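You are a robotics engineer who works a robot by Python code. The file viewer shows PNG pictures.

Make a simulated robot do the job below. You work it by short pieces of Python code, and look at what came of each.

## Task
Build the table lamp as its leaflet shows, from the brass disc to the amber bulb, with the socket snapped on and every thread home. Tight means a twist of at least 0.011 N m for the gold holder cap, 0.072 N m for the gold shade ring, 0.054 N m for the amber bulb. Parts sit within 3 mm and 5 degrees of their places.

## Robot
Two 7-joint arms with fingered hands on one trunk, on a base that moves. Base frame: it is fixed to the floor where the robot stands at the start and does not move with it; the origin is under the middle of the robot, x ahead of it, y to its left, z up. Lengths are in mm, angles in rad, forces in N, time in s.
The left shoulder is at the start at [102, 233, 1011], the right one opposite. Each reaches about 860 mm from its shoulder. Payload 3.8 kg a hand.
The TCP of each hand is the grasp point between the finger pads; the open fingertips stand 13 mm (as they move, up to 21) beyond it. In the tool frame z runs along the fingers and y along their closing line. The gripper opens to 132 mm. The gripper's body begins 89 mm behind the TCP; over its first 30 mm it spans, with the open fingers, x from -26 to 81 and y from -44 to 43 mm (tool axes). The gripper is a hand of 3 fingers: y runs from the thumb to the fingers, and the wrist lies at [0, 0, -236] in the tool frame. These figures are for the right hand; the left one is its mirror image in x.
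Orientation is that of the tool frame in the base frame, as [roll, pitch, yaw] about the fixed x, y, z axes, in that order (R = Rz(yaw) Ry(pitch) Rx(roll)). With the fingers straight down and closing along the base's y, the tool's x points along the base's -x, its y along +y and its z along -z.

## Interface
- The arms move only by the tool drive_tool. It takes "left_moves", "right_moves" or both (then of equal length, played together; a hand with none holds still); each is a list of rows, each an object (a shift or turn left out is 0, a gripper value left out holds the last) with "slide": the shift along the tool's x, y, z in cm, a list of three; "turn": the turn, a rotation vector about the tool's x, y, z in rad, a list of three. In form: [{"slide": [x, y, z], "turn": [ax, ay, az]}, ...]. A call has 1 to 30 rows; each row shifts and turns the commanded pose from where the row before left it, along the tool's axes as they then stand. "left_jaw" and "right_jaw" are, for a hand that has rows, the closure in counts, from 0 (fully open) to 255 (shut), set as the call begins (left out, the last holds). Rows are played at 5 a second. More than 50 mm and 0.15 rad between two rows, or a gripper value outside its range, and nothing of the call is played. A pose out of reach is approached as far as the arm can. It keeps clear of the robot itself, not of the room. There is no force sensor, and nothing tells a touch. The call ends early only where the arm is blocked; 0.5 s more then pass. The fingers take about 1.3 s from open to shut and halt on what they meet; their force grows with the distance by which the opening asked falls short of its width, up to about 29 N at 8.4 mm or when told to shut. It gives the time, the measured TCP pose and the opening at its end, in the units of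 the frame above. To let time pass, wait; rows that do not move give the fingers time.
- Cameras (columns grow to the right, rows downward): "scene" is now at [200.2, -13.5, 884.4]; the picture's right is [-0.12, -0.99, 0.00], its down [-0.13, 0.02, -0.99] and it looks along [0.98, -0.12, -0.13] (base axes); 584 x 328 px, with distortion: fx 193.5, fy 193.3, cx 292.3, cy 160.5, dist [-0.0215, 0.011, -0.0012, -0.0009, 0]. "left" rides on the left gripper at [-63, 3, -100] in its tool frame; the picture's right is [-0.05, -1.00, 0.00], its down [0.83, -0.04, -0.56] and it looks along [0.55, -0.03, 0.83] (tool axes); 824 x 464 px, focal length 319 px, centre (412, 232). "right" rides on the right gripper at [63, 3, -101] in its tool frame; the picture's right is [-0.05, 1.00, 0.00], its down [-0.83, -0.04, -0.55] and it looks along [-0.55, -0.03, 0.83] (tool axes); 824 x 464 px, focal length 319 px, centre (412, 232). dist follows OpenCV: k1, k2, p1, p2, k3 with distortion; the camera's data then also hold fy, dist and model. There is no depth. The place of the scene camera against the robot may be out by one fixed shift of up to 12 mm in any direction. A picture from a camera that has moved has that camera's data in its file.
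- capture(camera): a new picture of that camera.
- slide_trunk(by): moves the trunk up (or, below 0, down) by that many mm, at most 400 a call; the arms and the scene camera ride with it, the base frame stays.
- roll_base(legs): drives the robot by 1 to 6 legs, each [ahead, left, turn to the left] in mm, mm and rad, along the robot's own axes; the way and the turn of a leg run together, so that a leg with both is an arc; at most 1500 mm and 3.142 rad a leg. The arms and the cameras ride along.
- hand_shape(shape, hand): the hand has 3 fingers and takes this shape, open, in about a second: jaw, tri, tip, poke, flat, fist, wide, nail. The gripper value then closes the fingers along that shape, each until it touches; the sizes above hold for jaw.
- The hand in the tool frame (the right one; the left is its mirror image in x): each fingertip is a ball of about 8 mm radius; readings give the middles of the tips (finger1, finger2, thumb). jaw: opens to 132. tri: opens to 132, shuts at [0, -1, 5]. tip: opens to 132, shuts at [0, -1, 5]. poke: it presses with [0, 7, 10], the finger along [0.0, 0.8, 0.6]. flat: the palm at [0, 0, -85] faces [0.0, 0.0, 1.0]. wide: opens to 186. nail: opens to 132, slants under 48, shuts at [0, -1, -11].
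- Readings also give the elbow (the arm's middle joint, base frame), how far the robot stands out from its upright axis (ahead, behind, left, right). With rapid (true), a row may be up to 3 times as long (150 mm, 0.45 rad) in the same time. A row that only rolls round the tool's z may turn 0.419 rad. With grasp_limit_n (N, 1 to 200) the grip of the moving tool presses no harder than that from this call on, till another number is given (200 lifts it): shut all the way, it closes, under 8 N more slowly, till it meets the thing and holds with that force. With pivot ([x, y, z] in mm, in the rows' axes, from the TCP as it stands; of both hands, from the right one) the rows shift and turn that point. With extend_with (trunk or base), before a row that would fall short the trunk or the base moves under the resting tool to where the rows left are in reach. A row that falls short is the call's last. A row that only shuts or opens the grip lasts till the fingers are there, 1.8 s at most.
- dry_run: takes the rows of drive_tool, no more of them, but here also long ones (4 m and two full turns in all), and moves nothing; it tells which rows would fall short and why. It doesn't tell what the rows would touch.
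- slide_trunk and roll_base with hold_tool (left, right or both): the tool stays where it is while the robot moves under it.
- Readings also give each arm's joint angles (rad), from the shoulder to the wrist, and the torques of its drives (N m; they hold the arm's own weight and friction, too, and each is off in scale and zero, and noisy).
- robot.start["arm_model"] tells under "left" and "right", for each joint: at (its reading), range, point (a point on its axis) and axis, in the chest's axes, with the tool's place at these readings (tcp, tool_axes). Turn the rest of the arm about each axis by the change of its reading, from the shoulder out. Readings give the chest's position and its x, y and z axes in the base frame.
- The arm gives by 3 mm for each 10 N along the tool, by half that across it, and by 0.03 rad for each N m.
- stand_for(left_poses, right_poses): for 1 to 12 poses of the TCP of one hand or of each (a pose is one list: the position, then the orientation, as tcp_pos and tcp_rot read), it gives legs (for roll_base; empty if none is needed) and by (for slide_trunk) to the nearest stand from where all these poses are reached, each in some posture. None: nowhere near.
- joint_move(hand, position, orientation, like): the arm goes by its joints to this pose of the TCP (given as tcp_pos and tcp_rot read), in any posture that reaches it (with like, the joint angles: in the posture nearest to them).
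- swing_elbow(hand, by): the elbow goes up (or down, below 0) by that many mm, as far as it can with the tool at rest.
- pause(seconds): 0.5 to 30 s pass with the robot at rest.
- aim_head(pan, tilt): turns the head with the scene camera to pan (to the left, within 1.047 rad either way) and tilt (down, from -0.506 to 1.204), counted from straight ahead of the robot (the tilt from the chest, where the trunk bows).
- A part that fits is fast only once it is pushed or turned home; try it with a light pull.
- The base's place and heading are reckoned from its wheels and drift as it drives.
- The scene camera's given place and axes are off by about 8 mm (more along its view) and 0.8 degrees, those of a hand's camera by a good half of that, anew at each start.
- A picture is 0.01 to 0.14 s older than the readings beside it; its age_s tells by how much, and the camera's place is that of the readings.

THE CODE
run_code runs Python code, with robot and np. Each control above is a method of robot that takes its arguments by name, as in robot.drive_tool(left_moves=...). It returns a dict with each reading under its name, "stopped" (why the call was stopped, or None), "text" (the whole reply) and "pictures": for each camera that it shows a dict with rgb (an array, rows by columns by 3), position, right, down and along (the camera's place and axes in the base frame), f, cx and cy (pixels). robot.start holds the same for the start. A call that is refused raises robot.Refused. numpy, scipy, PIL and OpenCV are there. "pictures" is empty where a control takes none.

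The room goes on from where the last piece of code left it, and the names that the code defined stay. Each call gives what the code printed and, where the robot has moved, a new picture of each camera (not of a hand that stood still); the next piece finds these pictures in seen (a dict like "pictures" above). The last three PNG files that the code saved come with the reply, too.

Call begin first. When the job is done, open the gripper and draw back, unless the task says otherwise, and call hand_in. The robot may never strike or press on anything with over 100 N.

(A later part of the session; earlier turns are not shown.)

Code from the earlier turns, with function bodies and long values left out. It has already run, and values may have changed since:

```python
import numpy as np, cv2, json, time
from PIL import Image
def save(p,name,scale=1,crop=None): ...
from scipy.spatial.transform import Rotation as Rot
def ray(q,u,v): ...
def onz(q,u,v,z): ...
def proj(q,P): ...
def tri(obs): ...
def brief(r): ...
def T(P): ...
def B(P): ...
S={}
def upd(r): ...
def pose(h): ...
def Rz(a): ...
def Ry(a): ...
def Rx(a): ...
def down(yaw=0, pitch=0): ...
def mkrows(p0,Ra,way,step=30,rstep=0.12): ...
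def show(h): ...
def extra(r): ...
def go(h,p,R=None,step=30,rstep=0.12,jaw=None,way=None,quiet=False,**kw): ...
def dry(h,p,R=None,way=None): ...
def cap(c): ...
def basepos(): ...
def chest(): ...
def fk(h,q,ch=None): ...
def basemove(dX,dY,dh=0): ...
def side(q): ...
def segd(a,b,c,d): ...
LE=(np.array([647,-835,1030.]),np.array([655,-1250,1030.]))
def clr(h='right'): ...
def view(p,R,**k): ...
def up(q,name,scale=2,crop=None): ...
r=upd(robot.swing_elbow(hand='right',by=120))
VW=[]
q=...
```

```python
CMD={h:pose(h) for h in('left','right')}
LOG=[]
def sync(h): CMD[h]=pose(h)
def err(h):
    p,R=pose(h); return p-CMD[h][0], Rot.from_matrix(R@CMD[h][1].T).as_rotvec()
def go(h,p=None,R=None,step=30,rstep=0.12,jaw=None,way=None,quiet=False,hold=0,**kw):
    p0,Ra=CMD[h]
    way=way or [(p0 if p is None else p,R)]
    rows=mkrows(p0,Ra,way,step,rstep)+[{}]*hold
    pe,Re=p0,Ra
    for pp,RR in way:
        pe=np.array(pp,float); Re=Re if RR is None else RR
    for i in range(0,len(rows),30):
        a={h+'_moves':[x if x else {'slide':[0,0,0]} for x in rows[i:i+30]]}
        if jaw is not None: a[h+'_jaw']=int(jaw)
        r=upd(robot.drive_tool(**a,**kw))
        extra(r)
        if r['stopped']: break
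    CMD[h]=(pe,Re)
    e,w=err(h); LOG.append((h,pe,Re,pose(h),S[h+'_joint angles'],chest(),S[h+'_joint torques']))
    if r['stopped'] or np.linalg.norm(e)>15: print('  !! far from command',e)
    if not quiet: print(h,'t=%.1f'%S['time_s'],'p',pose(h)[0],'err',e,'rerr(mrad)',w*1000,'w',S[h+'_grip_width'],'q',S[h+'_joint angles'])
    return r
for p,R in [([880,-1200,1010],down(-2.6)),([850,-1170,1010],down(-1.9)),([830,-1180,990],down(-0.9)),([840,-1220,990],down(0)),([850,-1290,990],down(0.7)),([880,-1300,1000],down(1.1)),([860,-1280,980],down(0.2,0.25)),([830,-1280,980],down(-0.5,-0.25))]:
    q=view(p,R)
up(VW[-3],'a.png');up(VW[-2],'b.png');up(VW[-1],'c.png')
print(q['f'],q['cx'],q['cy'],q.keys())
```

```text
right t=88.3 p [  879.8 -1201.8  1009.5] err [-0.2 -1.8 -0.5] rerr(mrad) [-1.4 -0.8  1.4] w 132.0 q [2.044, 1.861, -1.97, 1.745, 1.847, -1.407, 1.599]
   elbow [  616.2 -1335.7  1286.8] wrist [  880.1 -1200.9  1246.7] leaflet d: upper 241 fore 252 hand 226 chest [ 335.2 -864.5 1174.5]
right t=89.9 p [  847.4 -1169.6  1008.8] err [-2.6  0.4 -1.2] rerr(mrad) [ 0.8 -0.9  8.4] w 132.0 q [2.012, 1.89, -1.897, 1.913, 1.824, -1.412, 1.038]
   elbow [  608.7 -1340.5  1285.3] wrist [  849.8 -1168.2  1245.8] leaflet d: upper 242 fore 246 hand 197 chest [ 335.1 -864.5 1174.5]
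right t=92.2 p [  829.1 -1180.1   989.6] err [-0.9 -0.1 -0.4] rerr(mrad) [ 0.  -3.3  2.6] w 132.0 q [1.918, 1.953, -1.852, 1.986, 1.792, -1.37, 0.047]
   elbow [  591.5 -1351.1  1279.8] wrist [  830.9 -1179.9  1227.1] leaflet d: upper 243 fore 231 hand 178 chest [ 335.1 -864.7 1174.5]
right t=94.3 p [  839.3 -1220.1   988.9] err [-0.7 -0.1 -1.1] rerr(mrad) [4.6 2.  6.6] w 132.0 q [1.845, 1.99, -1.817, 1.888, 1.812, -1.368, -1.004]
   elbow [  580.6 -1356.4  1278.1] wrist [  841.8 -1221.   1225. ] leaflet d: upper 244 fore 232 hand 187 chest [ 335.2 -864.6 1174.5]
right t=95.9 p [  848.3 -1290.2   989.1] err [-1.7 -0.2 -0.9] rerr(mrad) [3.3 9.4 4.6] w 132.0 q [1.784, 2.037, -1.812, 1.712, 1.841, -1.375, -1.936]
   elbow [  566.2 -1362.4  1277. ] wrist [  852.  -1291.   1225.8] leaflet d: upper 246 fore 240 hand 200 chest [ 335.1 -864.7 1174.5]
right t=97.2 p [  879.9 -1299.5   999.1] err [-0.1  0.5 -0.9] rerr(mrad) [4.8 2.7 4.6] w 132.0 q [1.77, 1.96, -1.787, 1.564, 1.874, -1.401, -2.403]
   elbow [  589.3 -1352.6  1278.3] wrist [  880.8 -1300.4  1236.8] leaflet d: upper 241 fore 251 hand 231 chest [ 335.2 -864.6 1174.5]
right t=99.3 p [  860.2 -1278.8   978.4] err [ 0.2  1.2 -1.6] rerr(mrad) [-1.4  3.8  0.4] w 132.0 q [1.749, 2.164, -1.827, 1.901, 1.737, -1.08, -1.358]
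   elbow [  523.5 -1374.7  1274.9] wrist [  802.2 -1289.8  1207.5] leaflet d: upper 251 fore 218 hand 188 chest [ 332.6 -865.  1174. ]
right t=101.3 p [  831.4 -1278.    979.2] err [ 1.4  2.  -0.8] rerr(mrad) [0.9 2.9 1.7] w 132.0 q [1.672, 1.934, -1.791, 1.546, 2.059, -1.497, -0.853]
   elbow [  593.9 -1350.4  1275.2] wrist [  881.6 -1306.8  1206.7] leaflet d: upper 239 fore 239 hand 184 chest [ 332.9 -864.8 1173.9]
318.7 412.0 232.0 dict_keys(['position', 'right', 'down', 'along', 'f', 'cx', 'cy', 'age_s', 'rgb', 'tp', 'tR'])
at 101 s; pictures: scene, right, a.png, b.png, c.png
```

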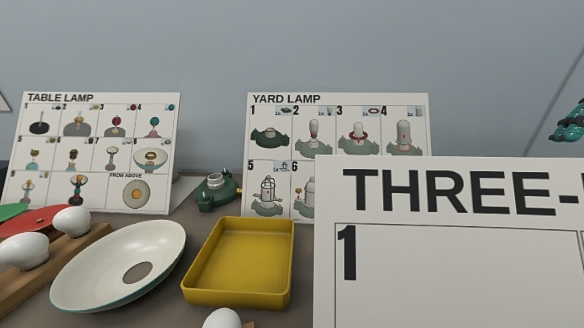

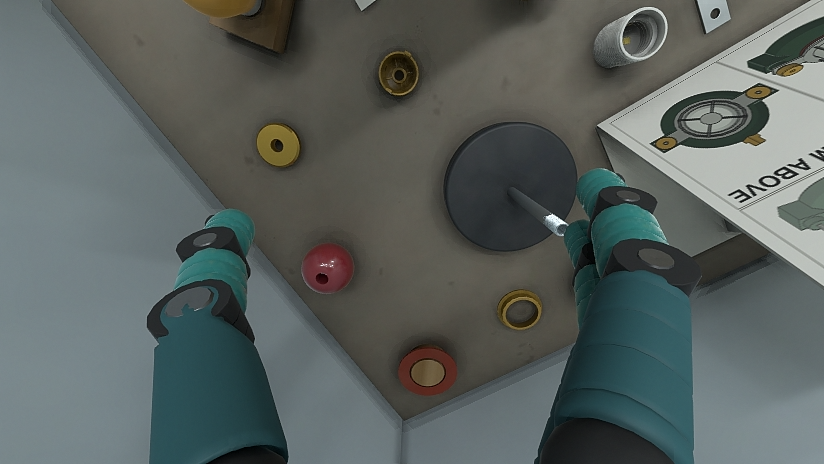

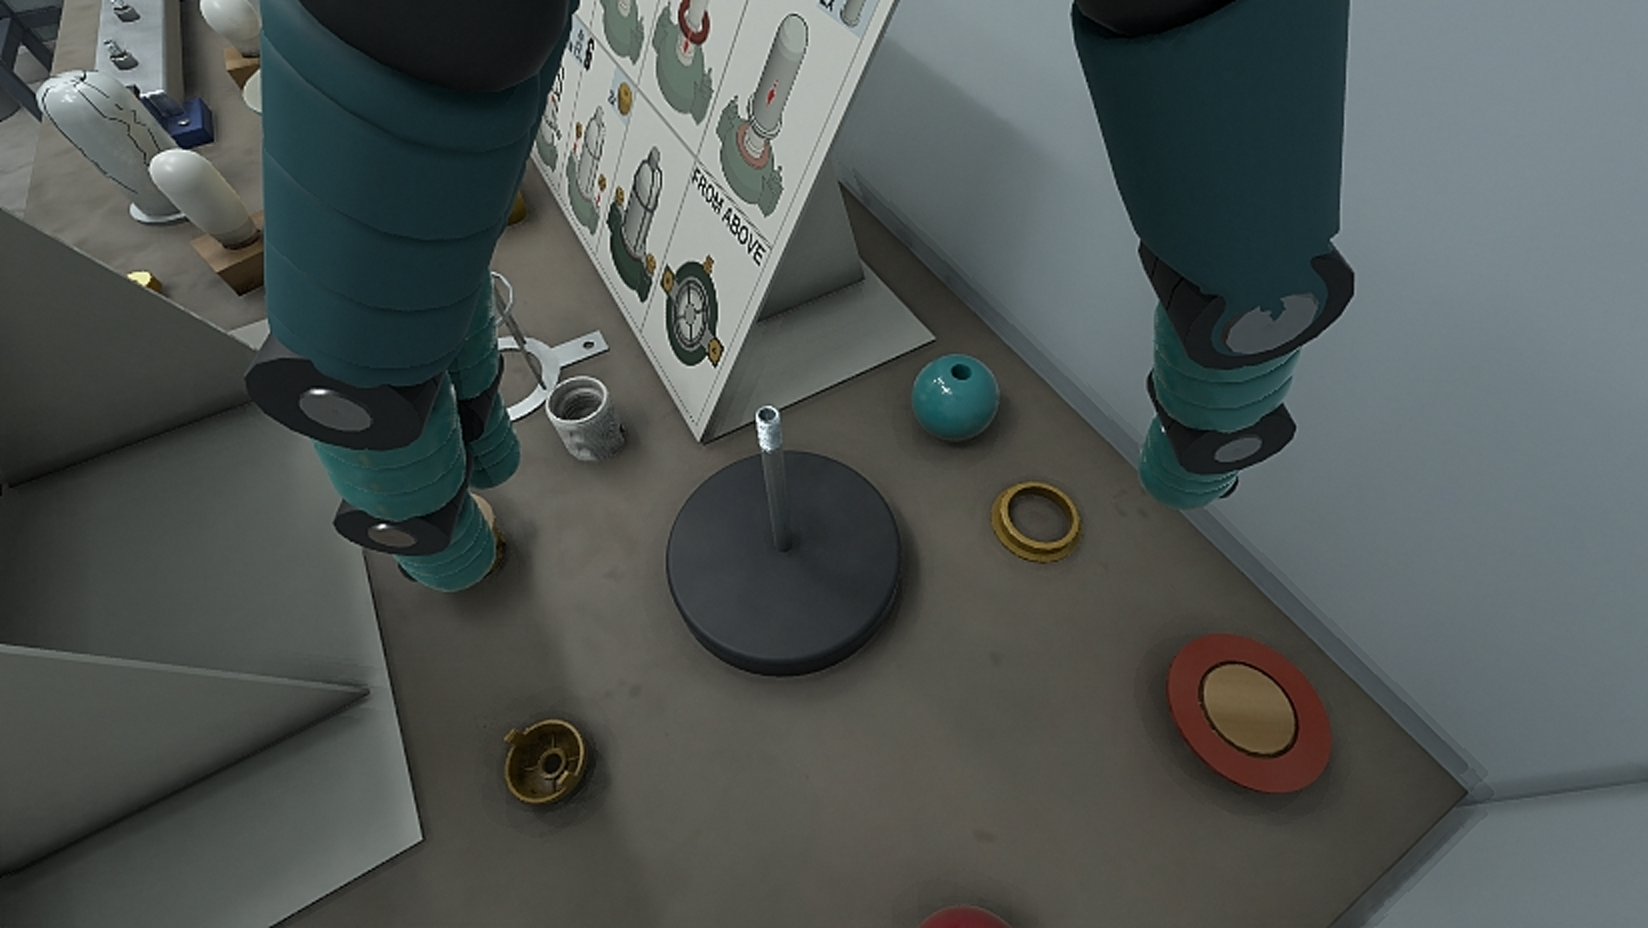

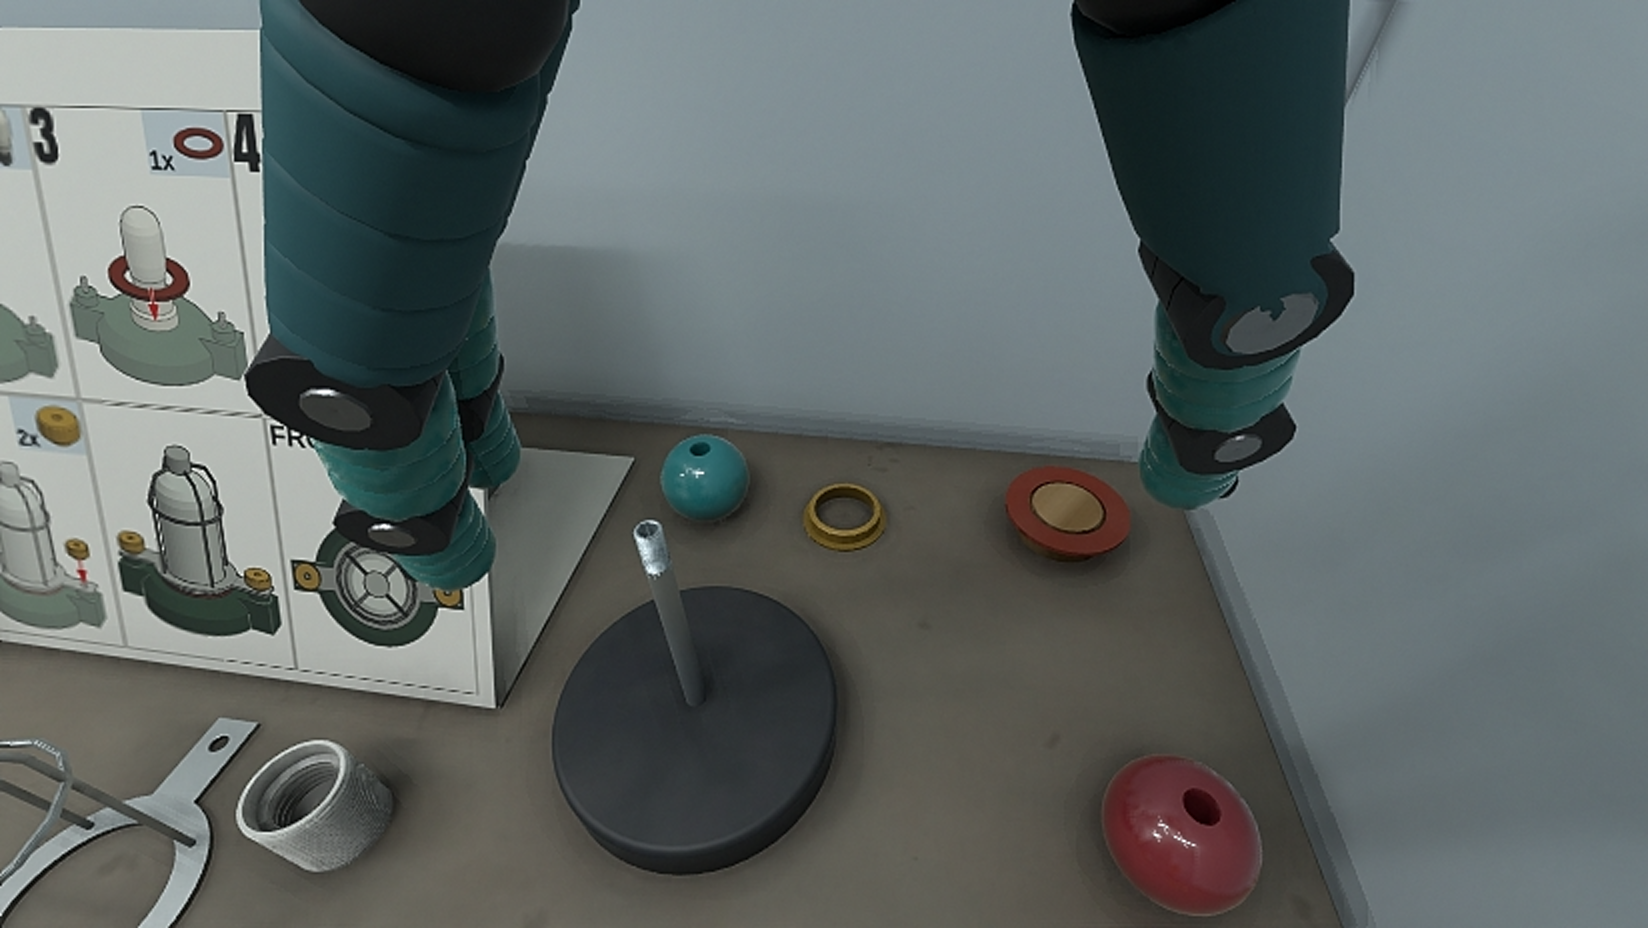

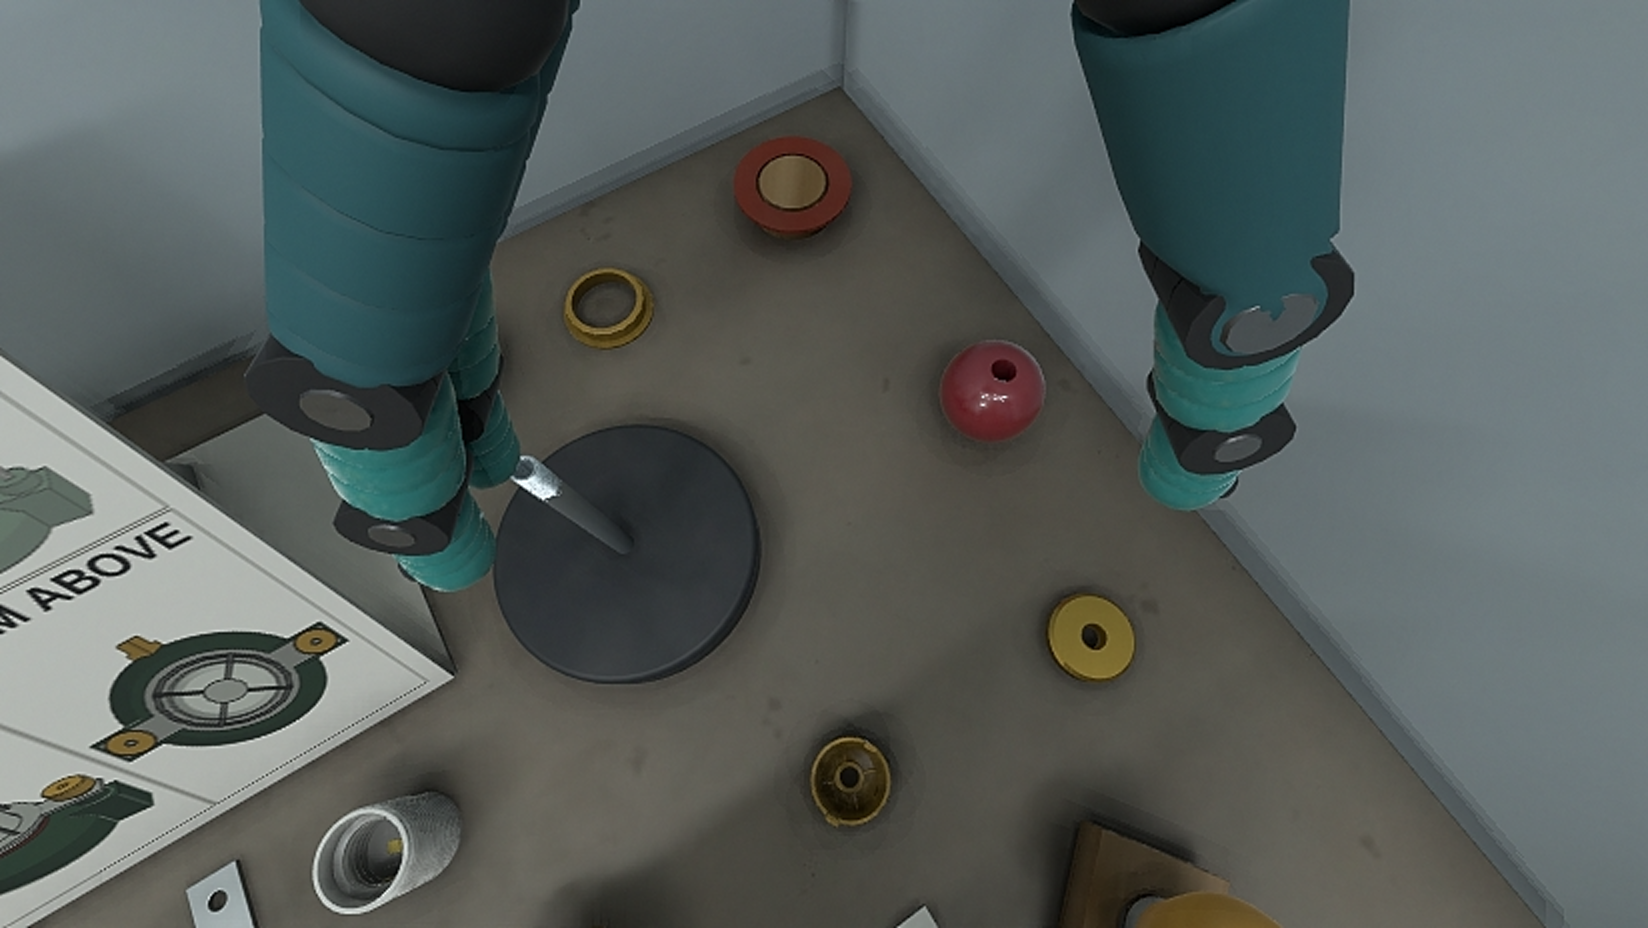

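```python
from scipy.optimize import least_squares
from scipy.ndimage import map_coordinates, gaussian_filter
def nat(x,y,s=2,crop=(0,0)): return np.array([823-((x+0.5)/s-0.5+crop[0]),463-((y+0.5)/s-0.5+crop[1])])
OBS=dict(rod={2:(924,774),3:(1074,690),9:(768,414),10:(648,529),11:(526,466)},
disc={2:(853,419),3:(686,476),11:(1094,636)},
red={2:(657,476),3:(567,662),10:(1202,807),11:(1004,370)},
teal={9:(961,372),10:(700,448)},
gasket={2:(384,752),9:(1249,708),10:(1067,506),11:(793,182)},
cap={2:(1008,566),3:(901,500),9:(553,763),11:(849,777)},
ring={9:(1040,515),10:(845,508),11:(607,301)},
corner={2:(200,746),9:(1466,793),11:(842,88)},
foot={2:(1065,502),3:(898,424),9:(423,839)},
yfoot={9:(935,340),10:(633,458)},
cage={2:(1516,916),3:(1403,689),9:(588,344),10:(219,742),11:(217,901)},
wsock={3:(1273,617),9:(577,399),10:(294,789),11:(361,860)})
def camR(q): return np.stack([q['right'],q['down'],q['along']],1)
# nominal mount
Ms=[(q['tR'].T@(q['position']-q['tp']),q['tR'].T@camR(q)) for q in VW]
print(np.array([m[0] for m in Ms]).round(2).tolist()); 
M0t=np.mean([m[0] for m in Ms],0); M0R=Rot.from_matrix([m[1] for m in Ms]).mean().as_matrix()
print([np.round(Rot.from_matrix(M0R.T@m[1]).as_rotvec()*1000,1).tolist() for m in Ms])
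F=318.7
def pj(c,R,P,f=None):
    x=(np.atleast_2d(P)-c)@R; return x[:,:2]/x[:,2:]*(f or F)+[412,232]
names=list(OBS)
P0=np.array([tri([(VW[i],*nat(*uv)) for i,uv in OBS[n].items()])[0] for n in names])
vs=[2,3,9,10,11]
def cam(q,he,d=np.zeros(6)):
    tR=Rot.from_rotvec(d[3:]/1000).as_matrix()@q['tR']; tp=q['tp']+d[:3]
    return tp+tR@(M0t+he[:3]), tR@M0R@Rot.from_rotvec(he[3:6]/1000).as_matrix()
def res(x):
    he=x[:6];P=x[6:6+3*len(names)].reshape(-1,3);D=x[6+3*len(names):].reshape(-1,6);o=[]
    for k,n in enumerate(names):
        for i,uv in OBS[n].items():
            o+=list((pj(*cam(VW[i],he,D[vs.index(i)]),P[k])[0]-nat(*uv))/0.5)
    return np.r_[o,(D/[.6,.6,.6,2.5,2.5,2.5]).ravel(),he/[4,4,4,8,8,8]]
s=least_squares(res,np.r_[np.zeros(6),P0.ravel(),np.zeros(30)])
HE=s.x[:6];PT=dict(zip(names,s.x[6:6+3*len(names)].reshape(-1,3)))
print(HE,np.sqrt(np.mean(s.fun**2)));print(s.x[6+3*len(names):].reshape(-1,6))
for n in names: print(n,PT[n])
```

```text
[[62.98, 6.5, -99.87], [64.36, 2.77, -100.78], [63.77, 3.53, -100.81], [63.81, 2.19, -100.31], [64.04, 2.77, -100.2], [66.3, 5.34, -100.73], [62.53, 5.25, -101.51], [61.73, 5.12, -101.05], [60.57, 2.29, -99.78], [61.91, 3.69, -100.77], [62.65, 4.03, -100.69], [63.14, 4.07, -101.53]]
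[[-0.3, -0.3, 0.1], [0.4, -0.0, -1.2], [1.8, -1.2, -0.0], [-1.2, -0.2, 0.1], [-1.0, -1.0, 1.7], [-0.9, -1.0, -1.3], [0.9, -0.7, 1.2], [3.6, 0.1, 0.6], [-2.7, 0.4, -3.0], [0.4, 0.6, -0.4], [-0.4, 1.7, 1.7], [-0.6, 1.6, 0.4]]
[ 20.6  -3.4   3.  -73.6  14.7  14.2] 11.097441294696132
[[  4.2   1.9 -10.5 -37.2 -11.3 -83.8]
 [ -4.6   1.2  -5.5  32.2   0.2  76.5]
 [ -1.3  -3.1   6.7  -5.3  -3.   29.8]
 [  0.3  -0.5   8.3  11.8  -4.4 -15.4]
 [  1.4   0.5   1.1   4.1  11.3  -4.6]]
rod [  906.3 -1209.8   906.2]
disc [  751.7 -1377.9   794.7]
red [  874.8 -1405.7   827.3]
teal [ 1028.  -1184.3   853.9]
gasket [ 1031.8 -1386.4   829.2]
cap [  760.5 -1250.    781.4]
ring [ 1028.7 -1264.4   814.4]
corner [ 1078.8 -1447.    831.9]
foot [  693.9 -1249.7   770.5]
yfoot [ 1052.5 -1129.    824.7]
cage [  843.7 -1064.5   861.3]
wsock [  833.6 -1098.    849. ]
at 101 s; pictures: none, as the robot has not moved
```

```python
del OBS['cage'][2]
s=least_squares(res,np.r_[np.zeros(6),P0.ravel(),np.zeros(30)],loss='soft_l1')
HE=s.x[:6];PT=dict(zip(names,s.x[6:6+3*len(names)].reshape(-1,3)))
print(HE,np.sqrt(np.mean(s.fun**2)));print(s.x[6+3*len(names):].reshape(-1,6))
k=0
for n in names:
    m=len(OBS[n]); print(n,PT[n],s.fun[k:k+2*m]*0.5); k+=2*m
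```

```text
[ 5.8  1.1 -3.1  1.1 -0.1 -0.3] 0.5691855065708341
[[ 0.4 -0.7 -1.1 -0.6 -0.8  3.8]
 [ 0.   1.1  0.2  2.   0.3  1. ]
 [-0.1  0.   0.1 -0.2  0.  -2.7]
 [-0.3 -0.1  0.8  0.3  2.5 -0.7]
 [-0.  -0.  -0.2 -0.8 -2.1 -0.5]]
rod [  904.1 -1209.2   899.7] [ 0.   0.  -0.3  0.1 -0.2 -0.1 -0.1  0.  -0.1 -0.1]
disc [  744.5 -1386.6   766.4] [ 0.3  0.   0.1  0.2  0.2 -0.2]
red [  877.  -1415.2   807.4] [ 0.1  0.3 -0.1 -0.2  0.1  0.  -0.1 -0.1]
teal [ 1050.  -1170.1   806. ] [ 0.  0. -0. -0.]
gasket [ 1060.  -1397.7   777.2] [-0.  -0.3  0.3  0.  -0.6  0.2 -0.2  0. ]
cap [  753.8 -1247.3   760.2] [ 0.3  0.2 -0.3 -0.2 -0.   0.1 -0.2 -0.2]
ring [ 1049.8 -1260.9   765.7] [ 0.2 -0.2 -0.2 -0.1  0.3  0.2]
corner [ 1134.7 -1480.4   753.9] [-0.4 -0.  -0.3 -0.1  0.7  0.1]
foot [  690.7 -1248.2   758.1] [ 0.3 -0.5  0.3  0.3  0.2  0.1]
yfoot [ 1088.5 -1100.9   754.5] [ 0.   0.4 -0.2 -0.3]
cage [ 859.7 -978.9  758.5] [-0.2  0.2 -0.2 -0.   0.  -0.3  0.1  0.3]
wsock [  836.6 -1062.2   795.5] [ 0.3 -0.3  0.1 -0.2  0.9  0.4 -0.2 -0. ]
at 101 s; pictures: none, as the robot has not moved
```

```python
HM=np.zeros((464,824),np.uint8)
cv2.fillPoly(HM,[np.array([[203,205],[258,205],[258,340],[292,440],[292,464],[145,464],[143,310],[172,240]]),np.array([[572,164],[630,164],[662,190],[705,260],[698,464],[532,464],[560,330],[560,215]])],1)
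def prep(q):
    if 'g' not in q:
        im=q['rgb'].astype(float); q['g']=[gaussian_filter(im[...,k],0.6) for k in range(3)]
    return q['g']
def edge(q,pts,nrm,w=2.0,thr=6,mask=None):
    g=prep(q); s=np.arange(-w-0.5,w+0.51,0.25)
    X=pts[:,None,:]+nrm[:,None,:]*s[None,:,None]
    V=np.stack([map_coordinates(c,[X[...,1],X[...,0]],order=1,mode='nearest') for c in g],-1)
    G=np.linalg.norm(V[:,4:]-V[:,:-4],axis=-1); sm=s[2:-2]
    k=G.argmax(1); ok=(k>0)&(k<G.shape[1]-1)&(G.max(1)>thr)
    k=np.clip(k,1,G.shape[1]-2); i=np.arange(len(k))
    a,b,c=G[i,k-1],G[i,k],G[i,k+1]; off=sm[k]+0.25*0.5*(a-c)/np.minimum(a-2*b+c,-1e-6)
    ok&=(pts[:,0]>3)&(pts[:,0]<820)&(pts[:,1]>3)&(pts[:,1]<460)
    m=HM if mask is None else mask
    pi=np.clip(pts.astype(int),0,[823,463]); ok&=m[pi[:,1],pi[:,0]]==0
    return pts+nrm*off[:,None],ok
def curve(kind,par,c,t):
    if kind=='c': return np.stack([par[0]+par[3]*np.cos(t),par[1]+par[3]*np.sin(t),par[2]+0*t],1)
    if kind=='s':
        d=np.array(par[:3])-c;L=np.linalg.norm(d);d=d/L;r=par[3]
        a=np.cross(d,[0.3,0.9,0.1]);a/=np.linalg.norm(a);b=np.cross(d,a)
        return np.array(par[:3])-d*r*r/L+r*np.sqrt(1-r*r/L/L)*(np.outer(np.cos(t),a)+np.outer(np.sin(t),b))
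def measure(q,c,R,kind,par,w=2.0,n=36,t=None,mask=None,thr=6):
    if t is None: t=np.linspace(0,2*np.pi,n,endpoint=False)
    P=curve(kind,par,c,t)
    if ((P-c)@R[:,2]).min()<20: return None
    p=pj(c,R,P); d=pj(c,R,curve(kind,par,c,t+1e-3))-p; d/=np.linalg.norm(d,axis=1)[:,None]
    nr=np.stack([d[:,1],-d[:,0]],1)
    e,ok=edge(q,p,nr,w,thr,mask)
    if ok.sum()<max(4,len(t)*0.3): return None
    return t[ok],e[ok],nr[ok]
def overlay(q,c,R,prims,name,scale=3,crop=None,pts=None):
    im=q['rgb'][::-1,::-1]; x0,y0=0,0
    if crop: im=im[crop[1]:crop[3],crop[0]:crop[2]]; x0,y0=crop[:2]
    im=cv2.resize(np.ascontiguousarray(im),None,fx=scale,fy=scale,interpolation=cv2.INTER_CUBIC)
    def tf(p): return ((np.array([823,463])-p-[x0,y0]+0.5)*scale-0.5)
    for kind,par in prims:
        P=curve(kind,par,c,np.linspace(0,2*np.pi,48,endpoint=False)) if kind!='p' else np.atleast_2d(par)
        if ((P-c)@R[:,2]).min()<10: continue
        for p in tf(pj(c,R,P)): cv2.circle(im,tuple((p*16).astype(int)),16 if kind!='p' else 48,(0,255,0) if kind!='p' else (255,0,255),-1,cv2.LINE_AA,4)
    if name: Image.fromarray(im).save(name)
    return im
PR=dict(gas_o=['c',[*PT['gasket'],35]],gas_i=['c',[*PT['gasket'],19]],disc_h=['c',[*PT['disc'],6]],disc_o=['c',[*PT['disc'],19.5]],
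 red_h=['c',[*PT['red'],6]],teal_h=['c',[*PT['teal'],6]],red=['s',[*PT['red'][:2],781,27]],teal=['s',[*PT['teal'][:2],780,26]],
 ring_i=['c',[*PT['ring'],19]],ws_o=['c',[*PT['wsock'],19]],rod_o=['c',[*PT['rod'],5]],cage=['c',[*PT['cage'],4]],base=['c',[*PT['rod'][:2],780,65]])
DD=np.zeros((len(VW),6))
for k,i in enumerate(vs): DD[i]=s.x[6+3*len(names):].reshape(-1,6)[k]
overlay(VW[9],*cam(VW[9],HE,DD[9]),PR.values(),'a.png',3,(200,150,750,464));
overlay(VW[11],*cam(VW[11],HE,DD[11]),PR.values(),'b.png',3,(80,50,630,464));
```

```text
at 101 s; pictures: a.png, b.png
```

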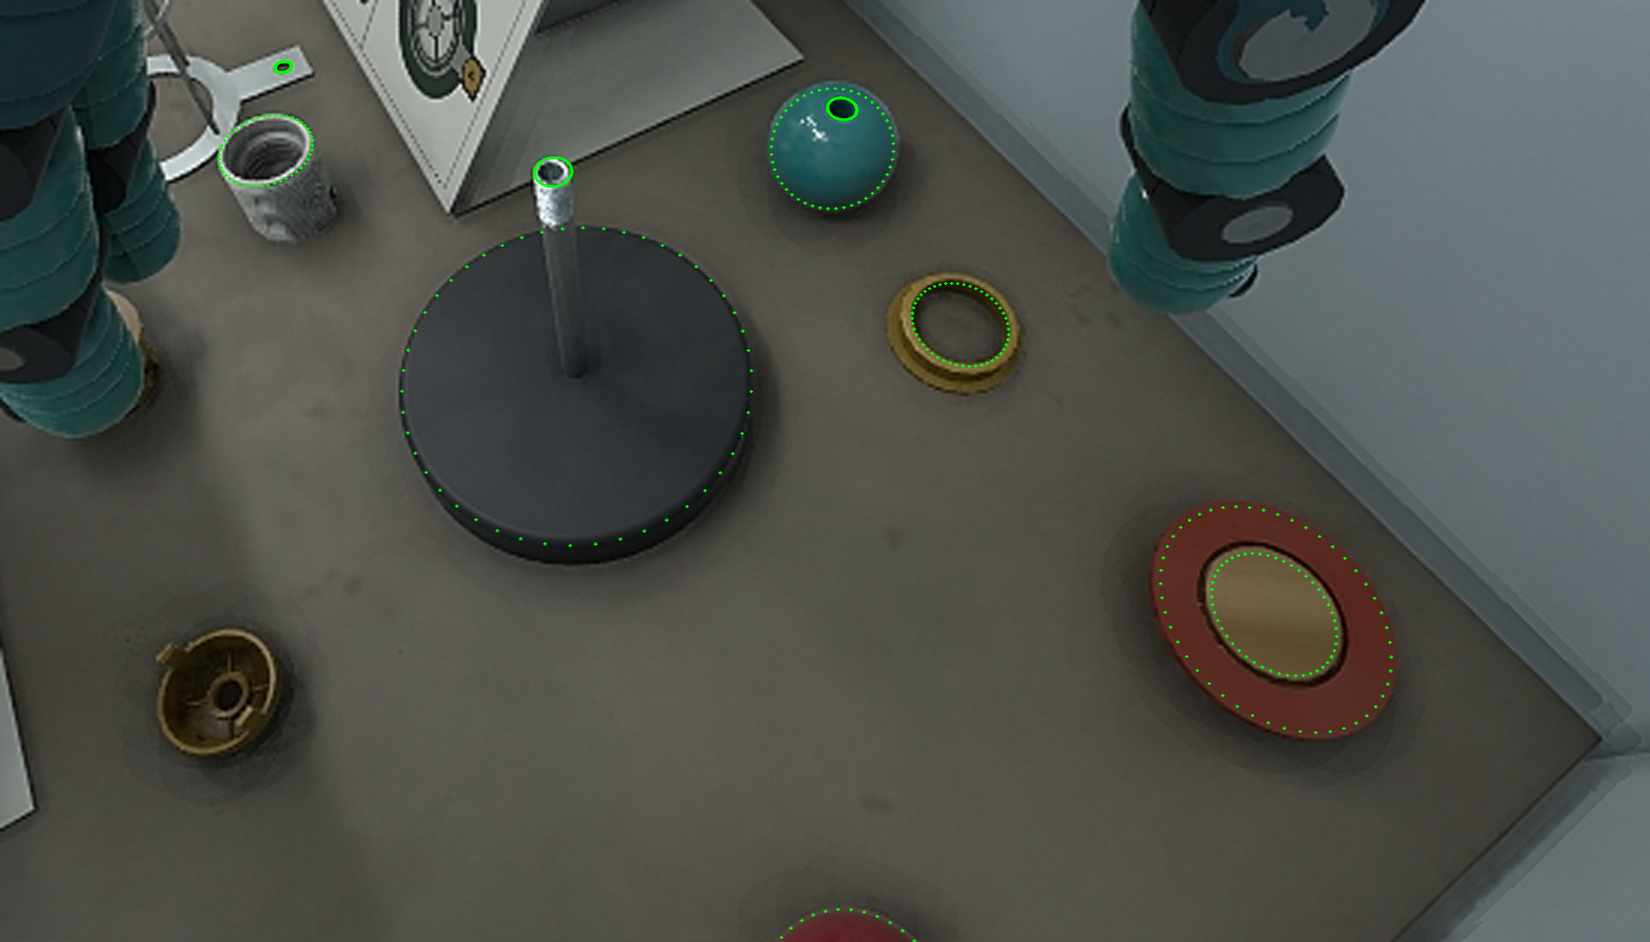

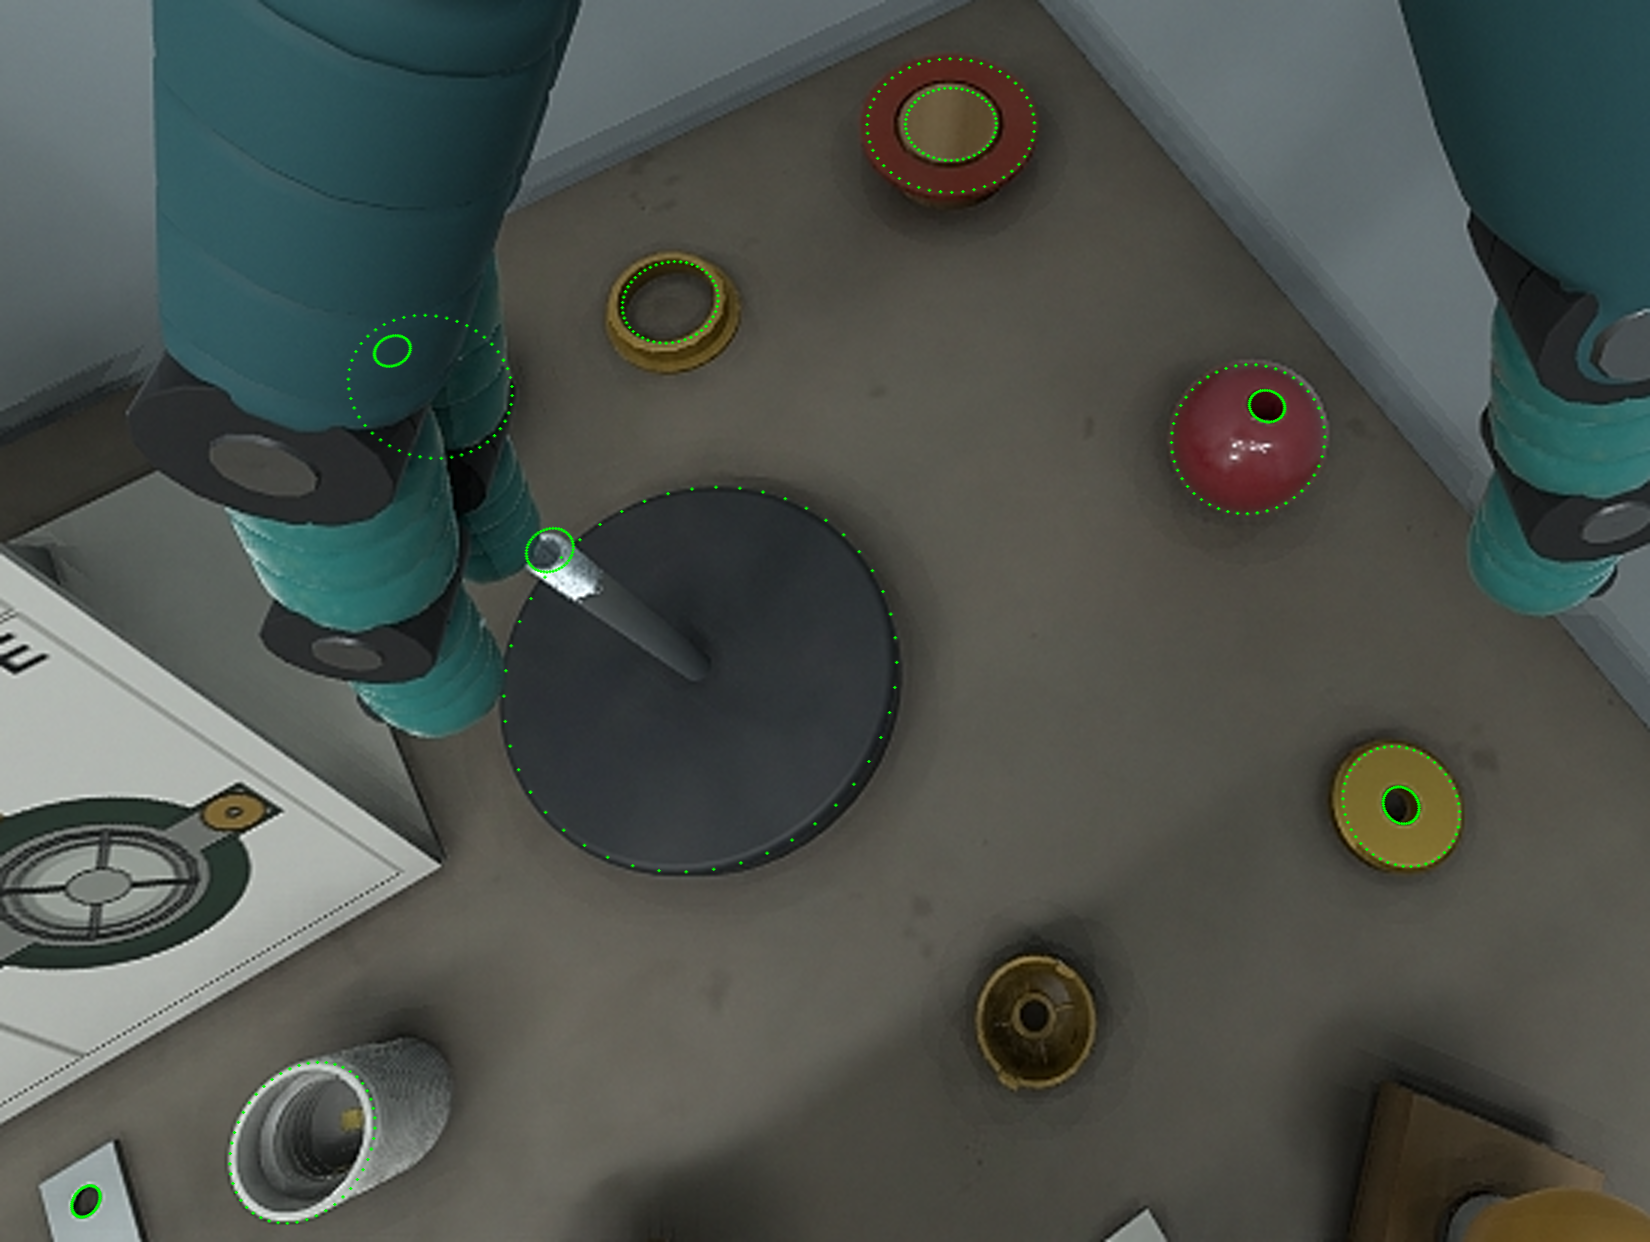

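```python
PR['gas_o'][1][3]=36.5;PR['gas_i'][1][3]=20.5;PR['red'][1][3]=27.5;PR['teal'][1][3]=27.5;PR['rod_o'][1][3]=4.5
PR['rod_i']=['c',[*PT['rod'],3.0]]
PR['cap_h']=['c',[*PT['cap'],4.5]]
PR['ws_i']=['c',[*PT['wsock'],16.3]]
del PR['base']
from scipy.sparse import lil_matrix
def BA(views,DD,HE,PR,w=2.0,free_he=True,free=None,masks=None):
    keys=list(PR); free=keys if free is None else free
    ms=[]
    for i,q in enumerate(views):
        c,R=cam(q,HE,DD[i])
        for k in keys:
            m=measure(q,c,R,*PR[k],w=w,n=32 if PR[k][1][3]>10 else 16,mask=q.get('mask'))
            if m is not None: ms.append((i,k,*m))
    nv=len(views)
    def unpack(x):
        he=x[:6] if free_he else HE; D=x[6:6+6*nv].reshape(-1,6); P={k:np.array(PR[k][1]) for k in keys}
        for j,k in enumerate(free): P[k]=x[6+6*nv+4*j:10+6*nv+4*j]
        return he,D,P
    x0=np.r_[HE,np.ravel(DD),np.ravel([PR[k][1] for k in free])]
    def f(x):
        he,D,P=unpack(x);C=[cam(q,he,D[i]) for i,q in enumerate(views)];o=[]
        for i,k,t,e,nr in ms:
            o.append(np.sum((pj(*C[i],curve(PR[k][0],P[k],C[i][0],t))-e)*nr,1)/0.35)
        return np.concatenate(o+[(D/[.7,.7,.7,2.5,2.5,2.5]).ravel(),x[:6]/[5,5,5,8,8,8],(x-x0)[6+6*nv:]/20])
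    s=least_squares(f,x0,loss='soft_l1',max_nfev=12)
    he,D,P=unpack(s.x)
    out={k:[PR[k][0],list(P[k])] for k in keys}
    j=0;st={}
    for i,k,t,e,nr in ms:
        st.setdefault(k,[]).append((i,round(float(np.sqrt(np.mean(s.fun[j:j+len(t)]**2))*0.35),2))); j+=len(t)
    return D,he,out,st
t0=time.time()
for w in (3,2,1.25,1.0):
    DD,HE,PR,st=BA(VW,DD,HE,PR,w)
print(time.time()-t0)
print('HE',np.round(HE,2).tolist());print(DD)
for k in PR: print(k,np.round(PR[k][1],2).tolist(),[b for a,b in st.get(k,[])])
```

```text
49.8648624420166
HE [6.67, 0.12, -4.79, -0.63, 2.79, -4.57]
[[-0.5  0.4  0.   0.5 -1.8 -0.8]
 [-0.7  0.7 -0.4 -1.8  0.5 -1.1]
 [ 0.9 -1.9 -0.7  3.4  1.1  5.9]
 [-0.1  0.1  0.1  2.5  1.3  1.9]
 [-0.1  0.   0.1  0.7  1.6 -2.2]
 [ 0.4  0.2  0.1  0.9 -0.5  0.3]
 [ 0.5 -0.9  1.2  4.4 -0.4  0.4]
 [ 0.4  0.1 -0.6  2.   1.1  1.4]
 [ 0.9 -0.3 -0.3 -0.7 -2.2 -1. ]
 [-0.1  0.4  0.2 -0.8  1.6 -1.1]
 [-0.9  0.2  1.3  1.4 -0.2  0.5]
 [-0.6 -0.5 -0.3  0.2 -0.7 -0.2]]
gas_o [1060.37, -1396.44, 779.0, 36.92] [0.25, 0.2, 0.17, 0.18, 0.24, 0.19, 0.16, 0.18, 0.21, 0.19]
gas_i [1060.29, -1396.34, 779.7, 20.68] [0.21, 0.17, 0.24, 0.2, 0.21, 0.13, 0.2, 0.21, 0.19]
disc_h [744.15, -1388.03, 767.49, 6.3] [0.24, 0.17, 0.14, 0.1, 0.19, 0.23, 0.19]
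disc_o [744.57, -1387.33, 765.6, 21.41] [0.32, 0.42, 0.43, 0.37, 0.39, 0.37, 0.4, 0.34]
red_h [877.62, -1416.17, 807.8, 6.31] [0.16, 0.22, 0.22, 0.25, 0.19, 0.32, 0.23, 0.25, 0.4, 0.23]
teal_h [1049.63, -1168.71, 807.68, 6.32] [0.26, 0.27, 0.2, 0.23, 0.24, 0.18]
red [878.15, -1416.62, 782.88, 27.77] [0.3, 0.35, 0.37, 0.35, 0.34, 0.44, 0.51, 0.44, 0.43, 0.57, 0.39]
teal [1049.67, -1168.88, 782.77, 28.02] [0.31, 0.2, 0.25, 0.19, 0.28, 0.27, 0.23, 0.34]
ring_i [1049.76, -1259.35, 768.58, 19.41] [0.19, 0.15, 0.2, 0.19, 0.17, 0.19, 0.18, 0.2, 0.18]
ws_o [836.0, -1063.09, 799.36, 17.7] [0.38, 0.42, 0.47, 0.37, 0.4, 0.36]
rod_o [903.14, -1208.55, 901.78, 4.0] [0.32, 0.34, 0.41, 0.37, 0.47, 0.4, 0.37, 0.4, 0.34, 0.6, 0.37, 0.34]
cage [857.28, -978.45, 759.56, 4.0] [0.13, 0.14, 0.23, 0.19, 0.23]
rod_i [903.12, -1208.57, 901.81, 4.01] [0.31, 0.33, 0.44, 0.27, 0.46, 0.41, 0.37, 0.4, 0.34, 0.6, 0.38, 0.35]
cap_h [753.24, -1248.48, 763.99, 4.53] [0.27, 0.32, 0.19, 0.28, 0.29, 0.24, 0.32, 0.21, 0.23, 0.19]
ws_i [834.99, -1063.72, 799.64, 16.79] [0.2, 0.2, 0.58, 0.39, 0.37, 0.39]
at 101 s; pictures: none, as the robot has not moved
```

```python
def camT(he=None):
    he=HE if he is None else he
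    return M0t+he[:3], M0R@Rot.from_rotvec(he[3:6]/1000).as_matrix()
def tipov(q,name,scale=3,crop=(100,130,740,330),extra=[]):
    return overlay(q,*camT(),[('s',[*t,8]) for t in S['right_fingertips']]+extra,name,scale,crop)
go('right',[830,-1300,960],down(-1.57))
q=cap('right'); tipov(q,'a.png',2.5)
print(S['right_fingertips'])
go('right',jaw=170,hold=5); q=cap('right'); print(S['right_fingertips'],S['right_grip_width'])
tipov(q,'b.png',4,(250,100,600,400));
```

```text
right t=103.7 p [  829.9 -1299.6   960.5] err [-0.1  0.4  0.5] rerr(mrad) [ 2.  -1.6 -2.6] w 132.0 q [1.665, 2.079, -1.803, 1.778, 1.834, -1.264, 0.333]
[[12.3, 73.5, 5.2], [-12.1, 73.9, 4.6], [0.4, -75.4, 3.7]]
right t=106.6 p [  829.9 -1299.7   960.6] err [-0.1  0.3  0.6] rerr(mrad) [2.  0.6 2.4] w 43.0 q [1.663, 2.079, -1.803, 1.778, 1.834, -1.264, 0.33]
[[12.4, 30.2, 5.7], [-11.8, 30.2, 5.1], [0.6, -31.2, 4.5]] 43.0
at 107 s; pictures: scene, right, a.png, b.png
```

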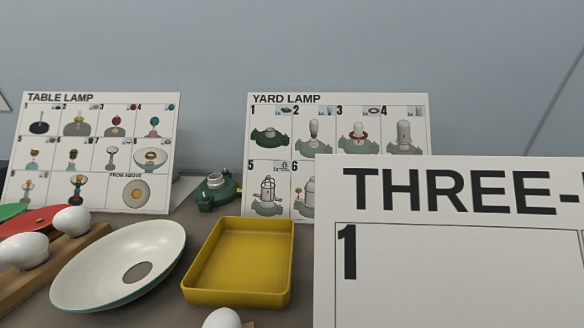

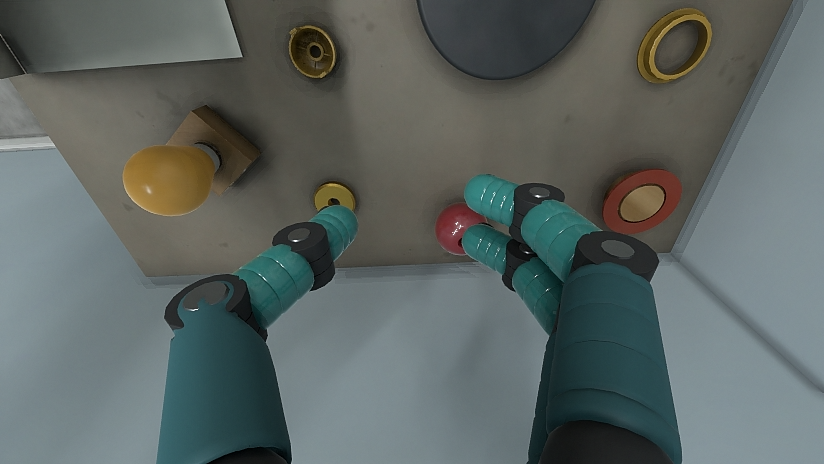

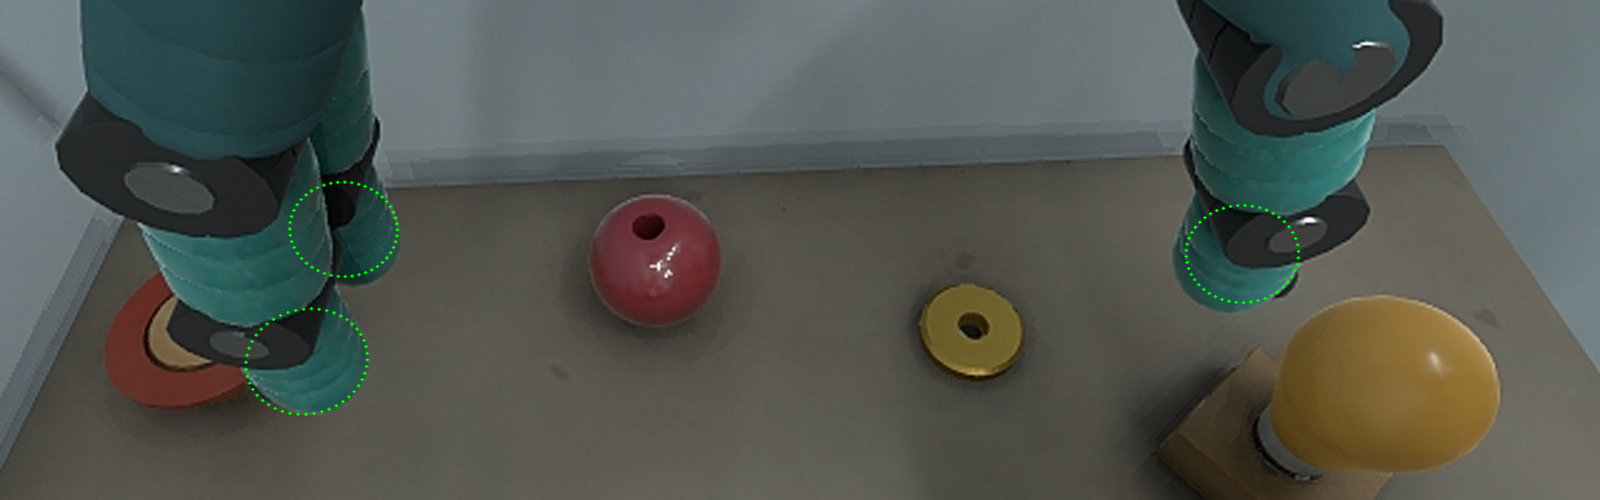

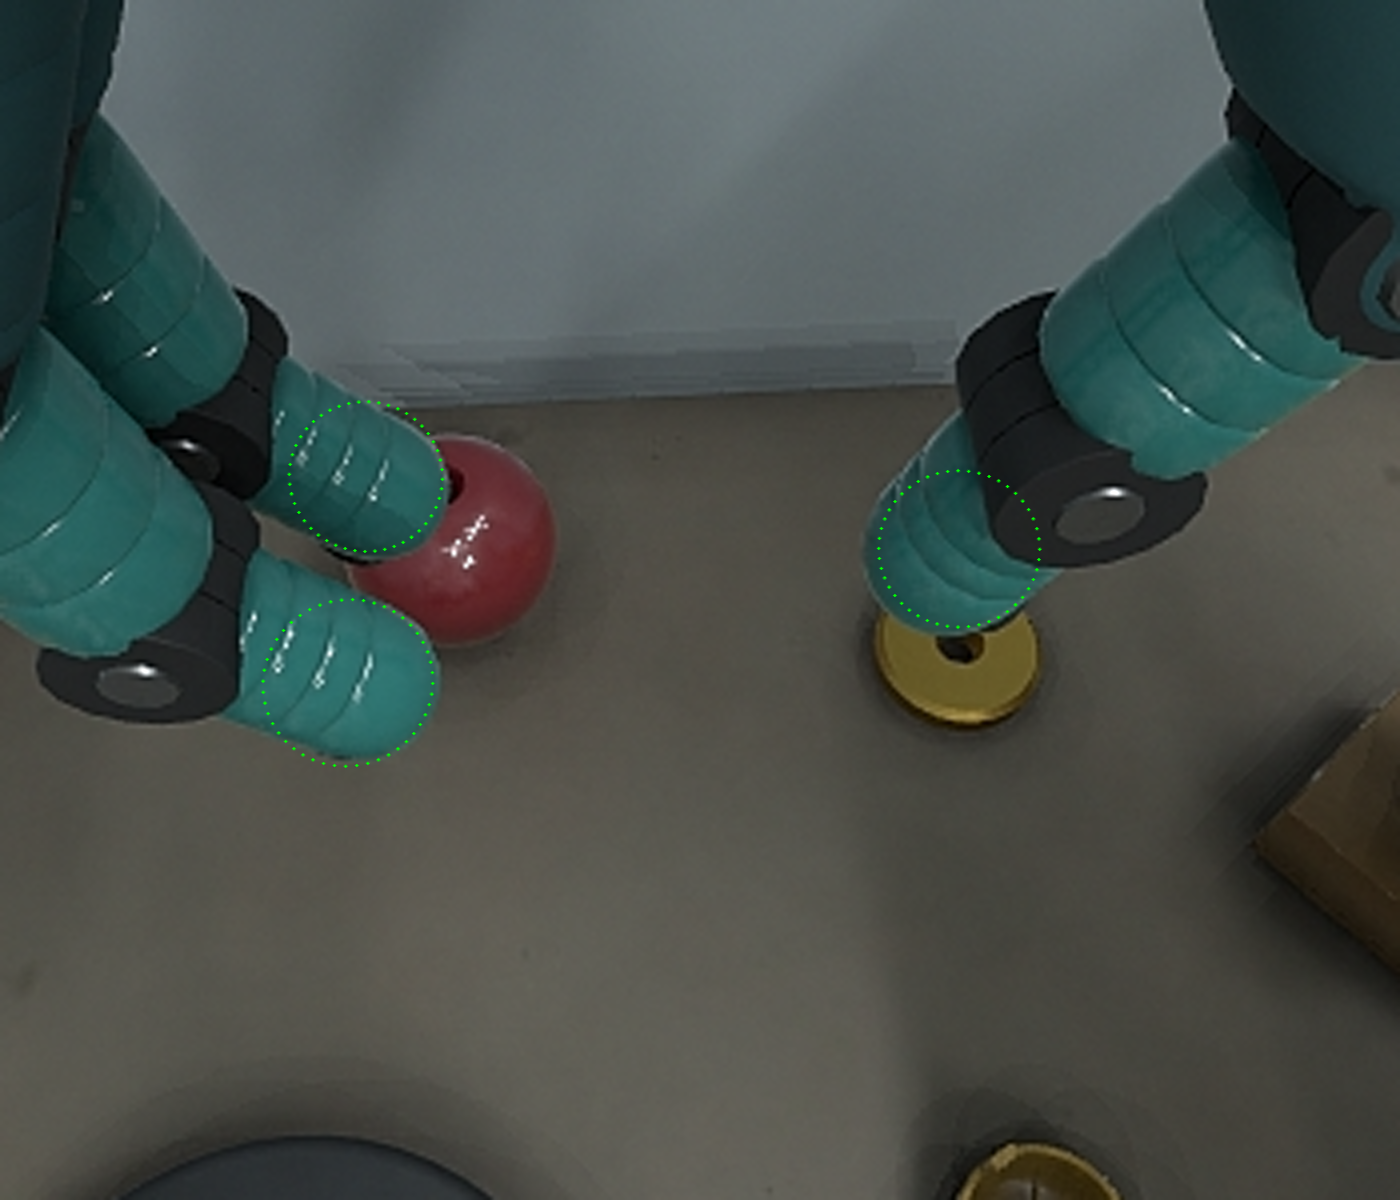

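```python
ims=[]
for sh in('tri','tip','nail','jaw'):
    r=upd(robot.hand_shape(shape=sh,hand='right')); extra(r)
    for j in (120,180,215):
        go('right',jaw=j,hold=2,quiet=True); print(sh,j,S['right_fingertips'],S['right_grip_width'])
        if j==180: ims.append(cap('right')['rgb'][::-1,::-1][0:330,150:674])
save(np.vstack([np.hstack(ims[:2]),np.hstack(ims[2:])]),'a.png',1.5)
```

```text
tri 120 [[12.6, 43.3, 4.5], [-12.8, 42.9, 5.1], [-0.2, -43.9, 4.7]] 70.1
tri 180 [[11.9, 27.1, 5.2], [-12.1, 27.8, 5.6], [0.3, -28.0, 4.5]] 38.7
tri 215 [[11.8, 18.0, 4.9], [-12.9, 17.9, 5.8], [0.0, -18.6, 4.7]] 19.6
tip 120 [[11.6, 42.9, 3.8], [-12.2, 43.1, 4.6], [-0.1, -43.5, 3.3]] 68.9
tip 180 [[12.0, 26.7, 4.6], [-11.7, 27.1, 5.0], [-0.5, -28.5, 3.8]] 38.0
tip 215 [[11.4, 17.6, 5.8], [-12.2, 18.0, 6.3], [-0.4, -18.8, 4.2]] 18.9
nail 120 [[12.5, 42.4, 4.9], [-12.1, 42.2, 4.2], [0.4, -42.8, 3.0]] 70.3
nail 180 [[11.7, 26.2, -10.7], [-12.8, 27.3, -11.2], [0.2, -26.9, -11.2]] 38.6
nail 215 [[11.7, 18.6, -11.4], [-11.8, 17.5, -11.3], [-0.4, -18.8, -12.3]] 20.3
jaw 120 [[11.8, 41.7, 5.7], [-11.9, 43.3, 5.0], [-0.6, -43.6, 4.2]] 69.8
jaw 180 [[12.4, 27.7, 4.2], [-12.0, 27.4, 5.2], [-0.2, -28.3, 4.3]] 38.2
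jaw 215 [[12.4, 17.6, 4.9], [-11.9, 17.6, 4.4], [-0.2, -19.1, 4.5]] 21.3
at 131 s; pictures: scene, right, a.png
```

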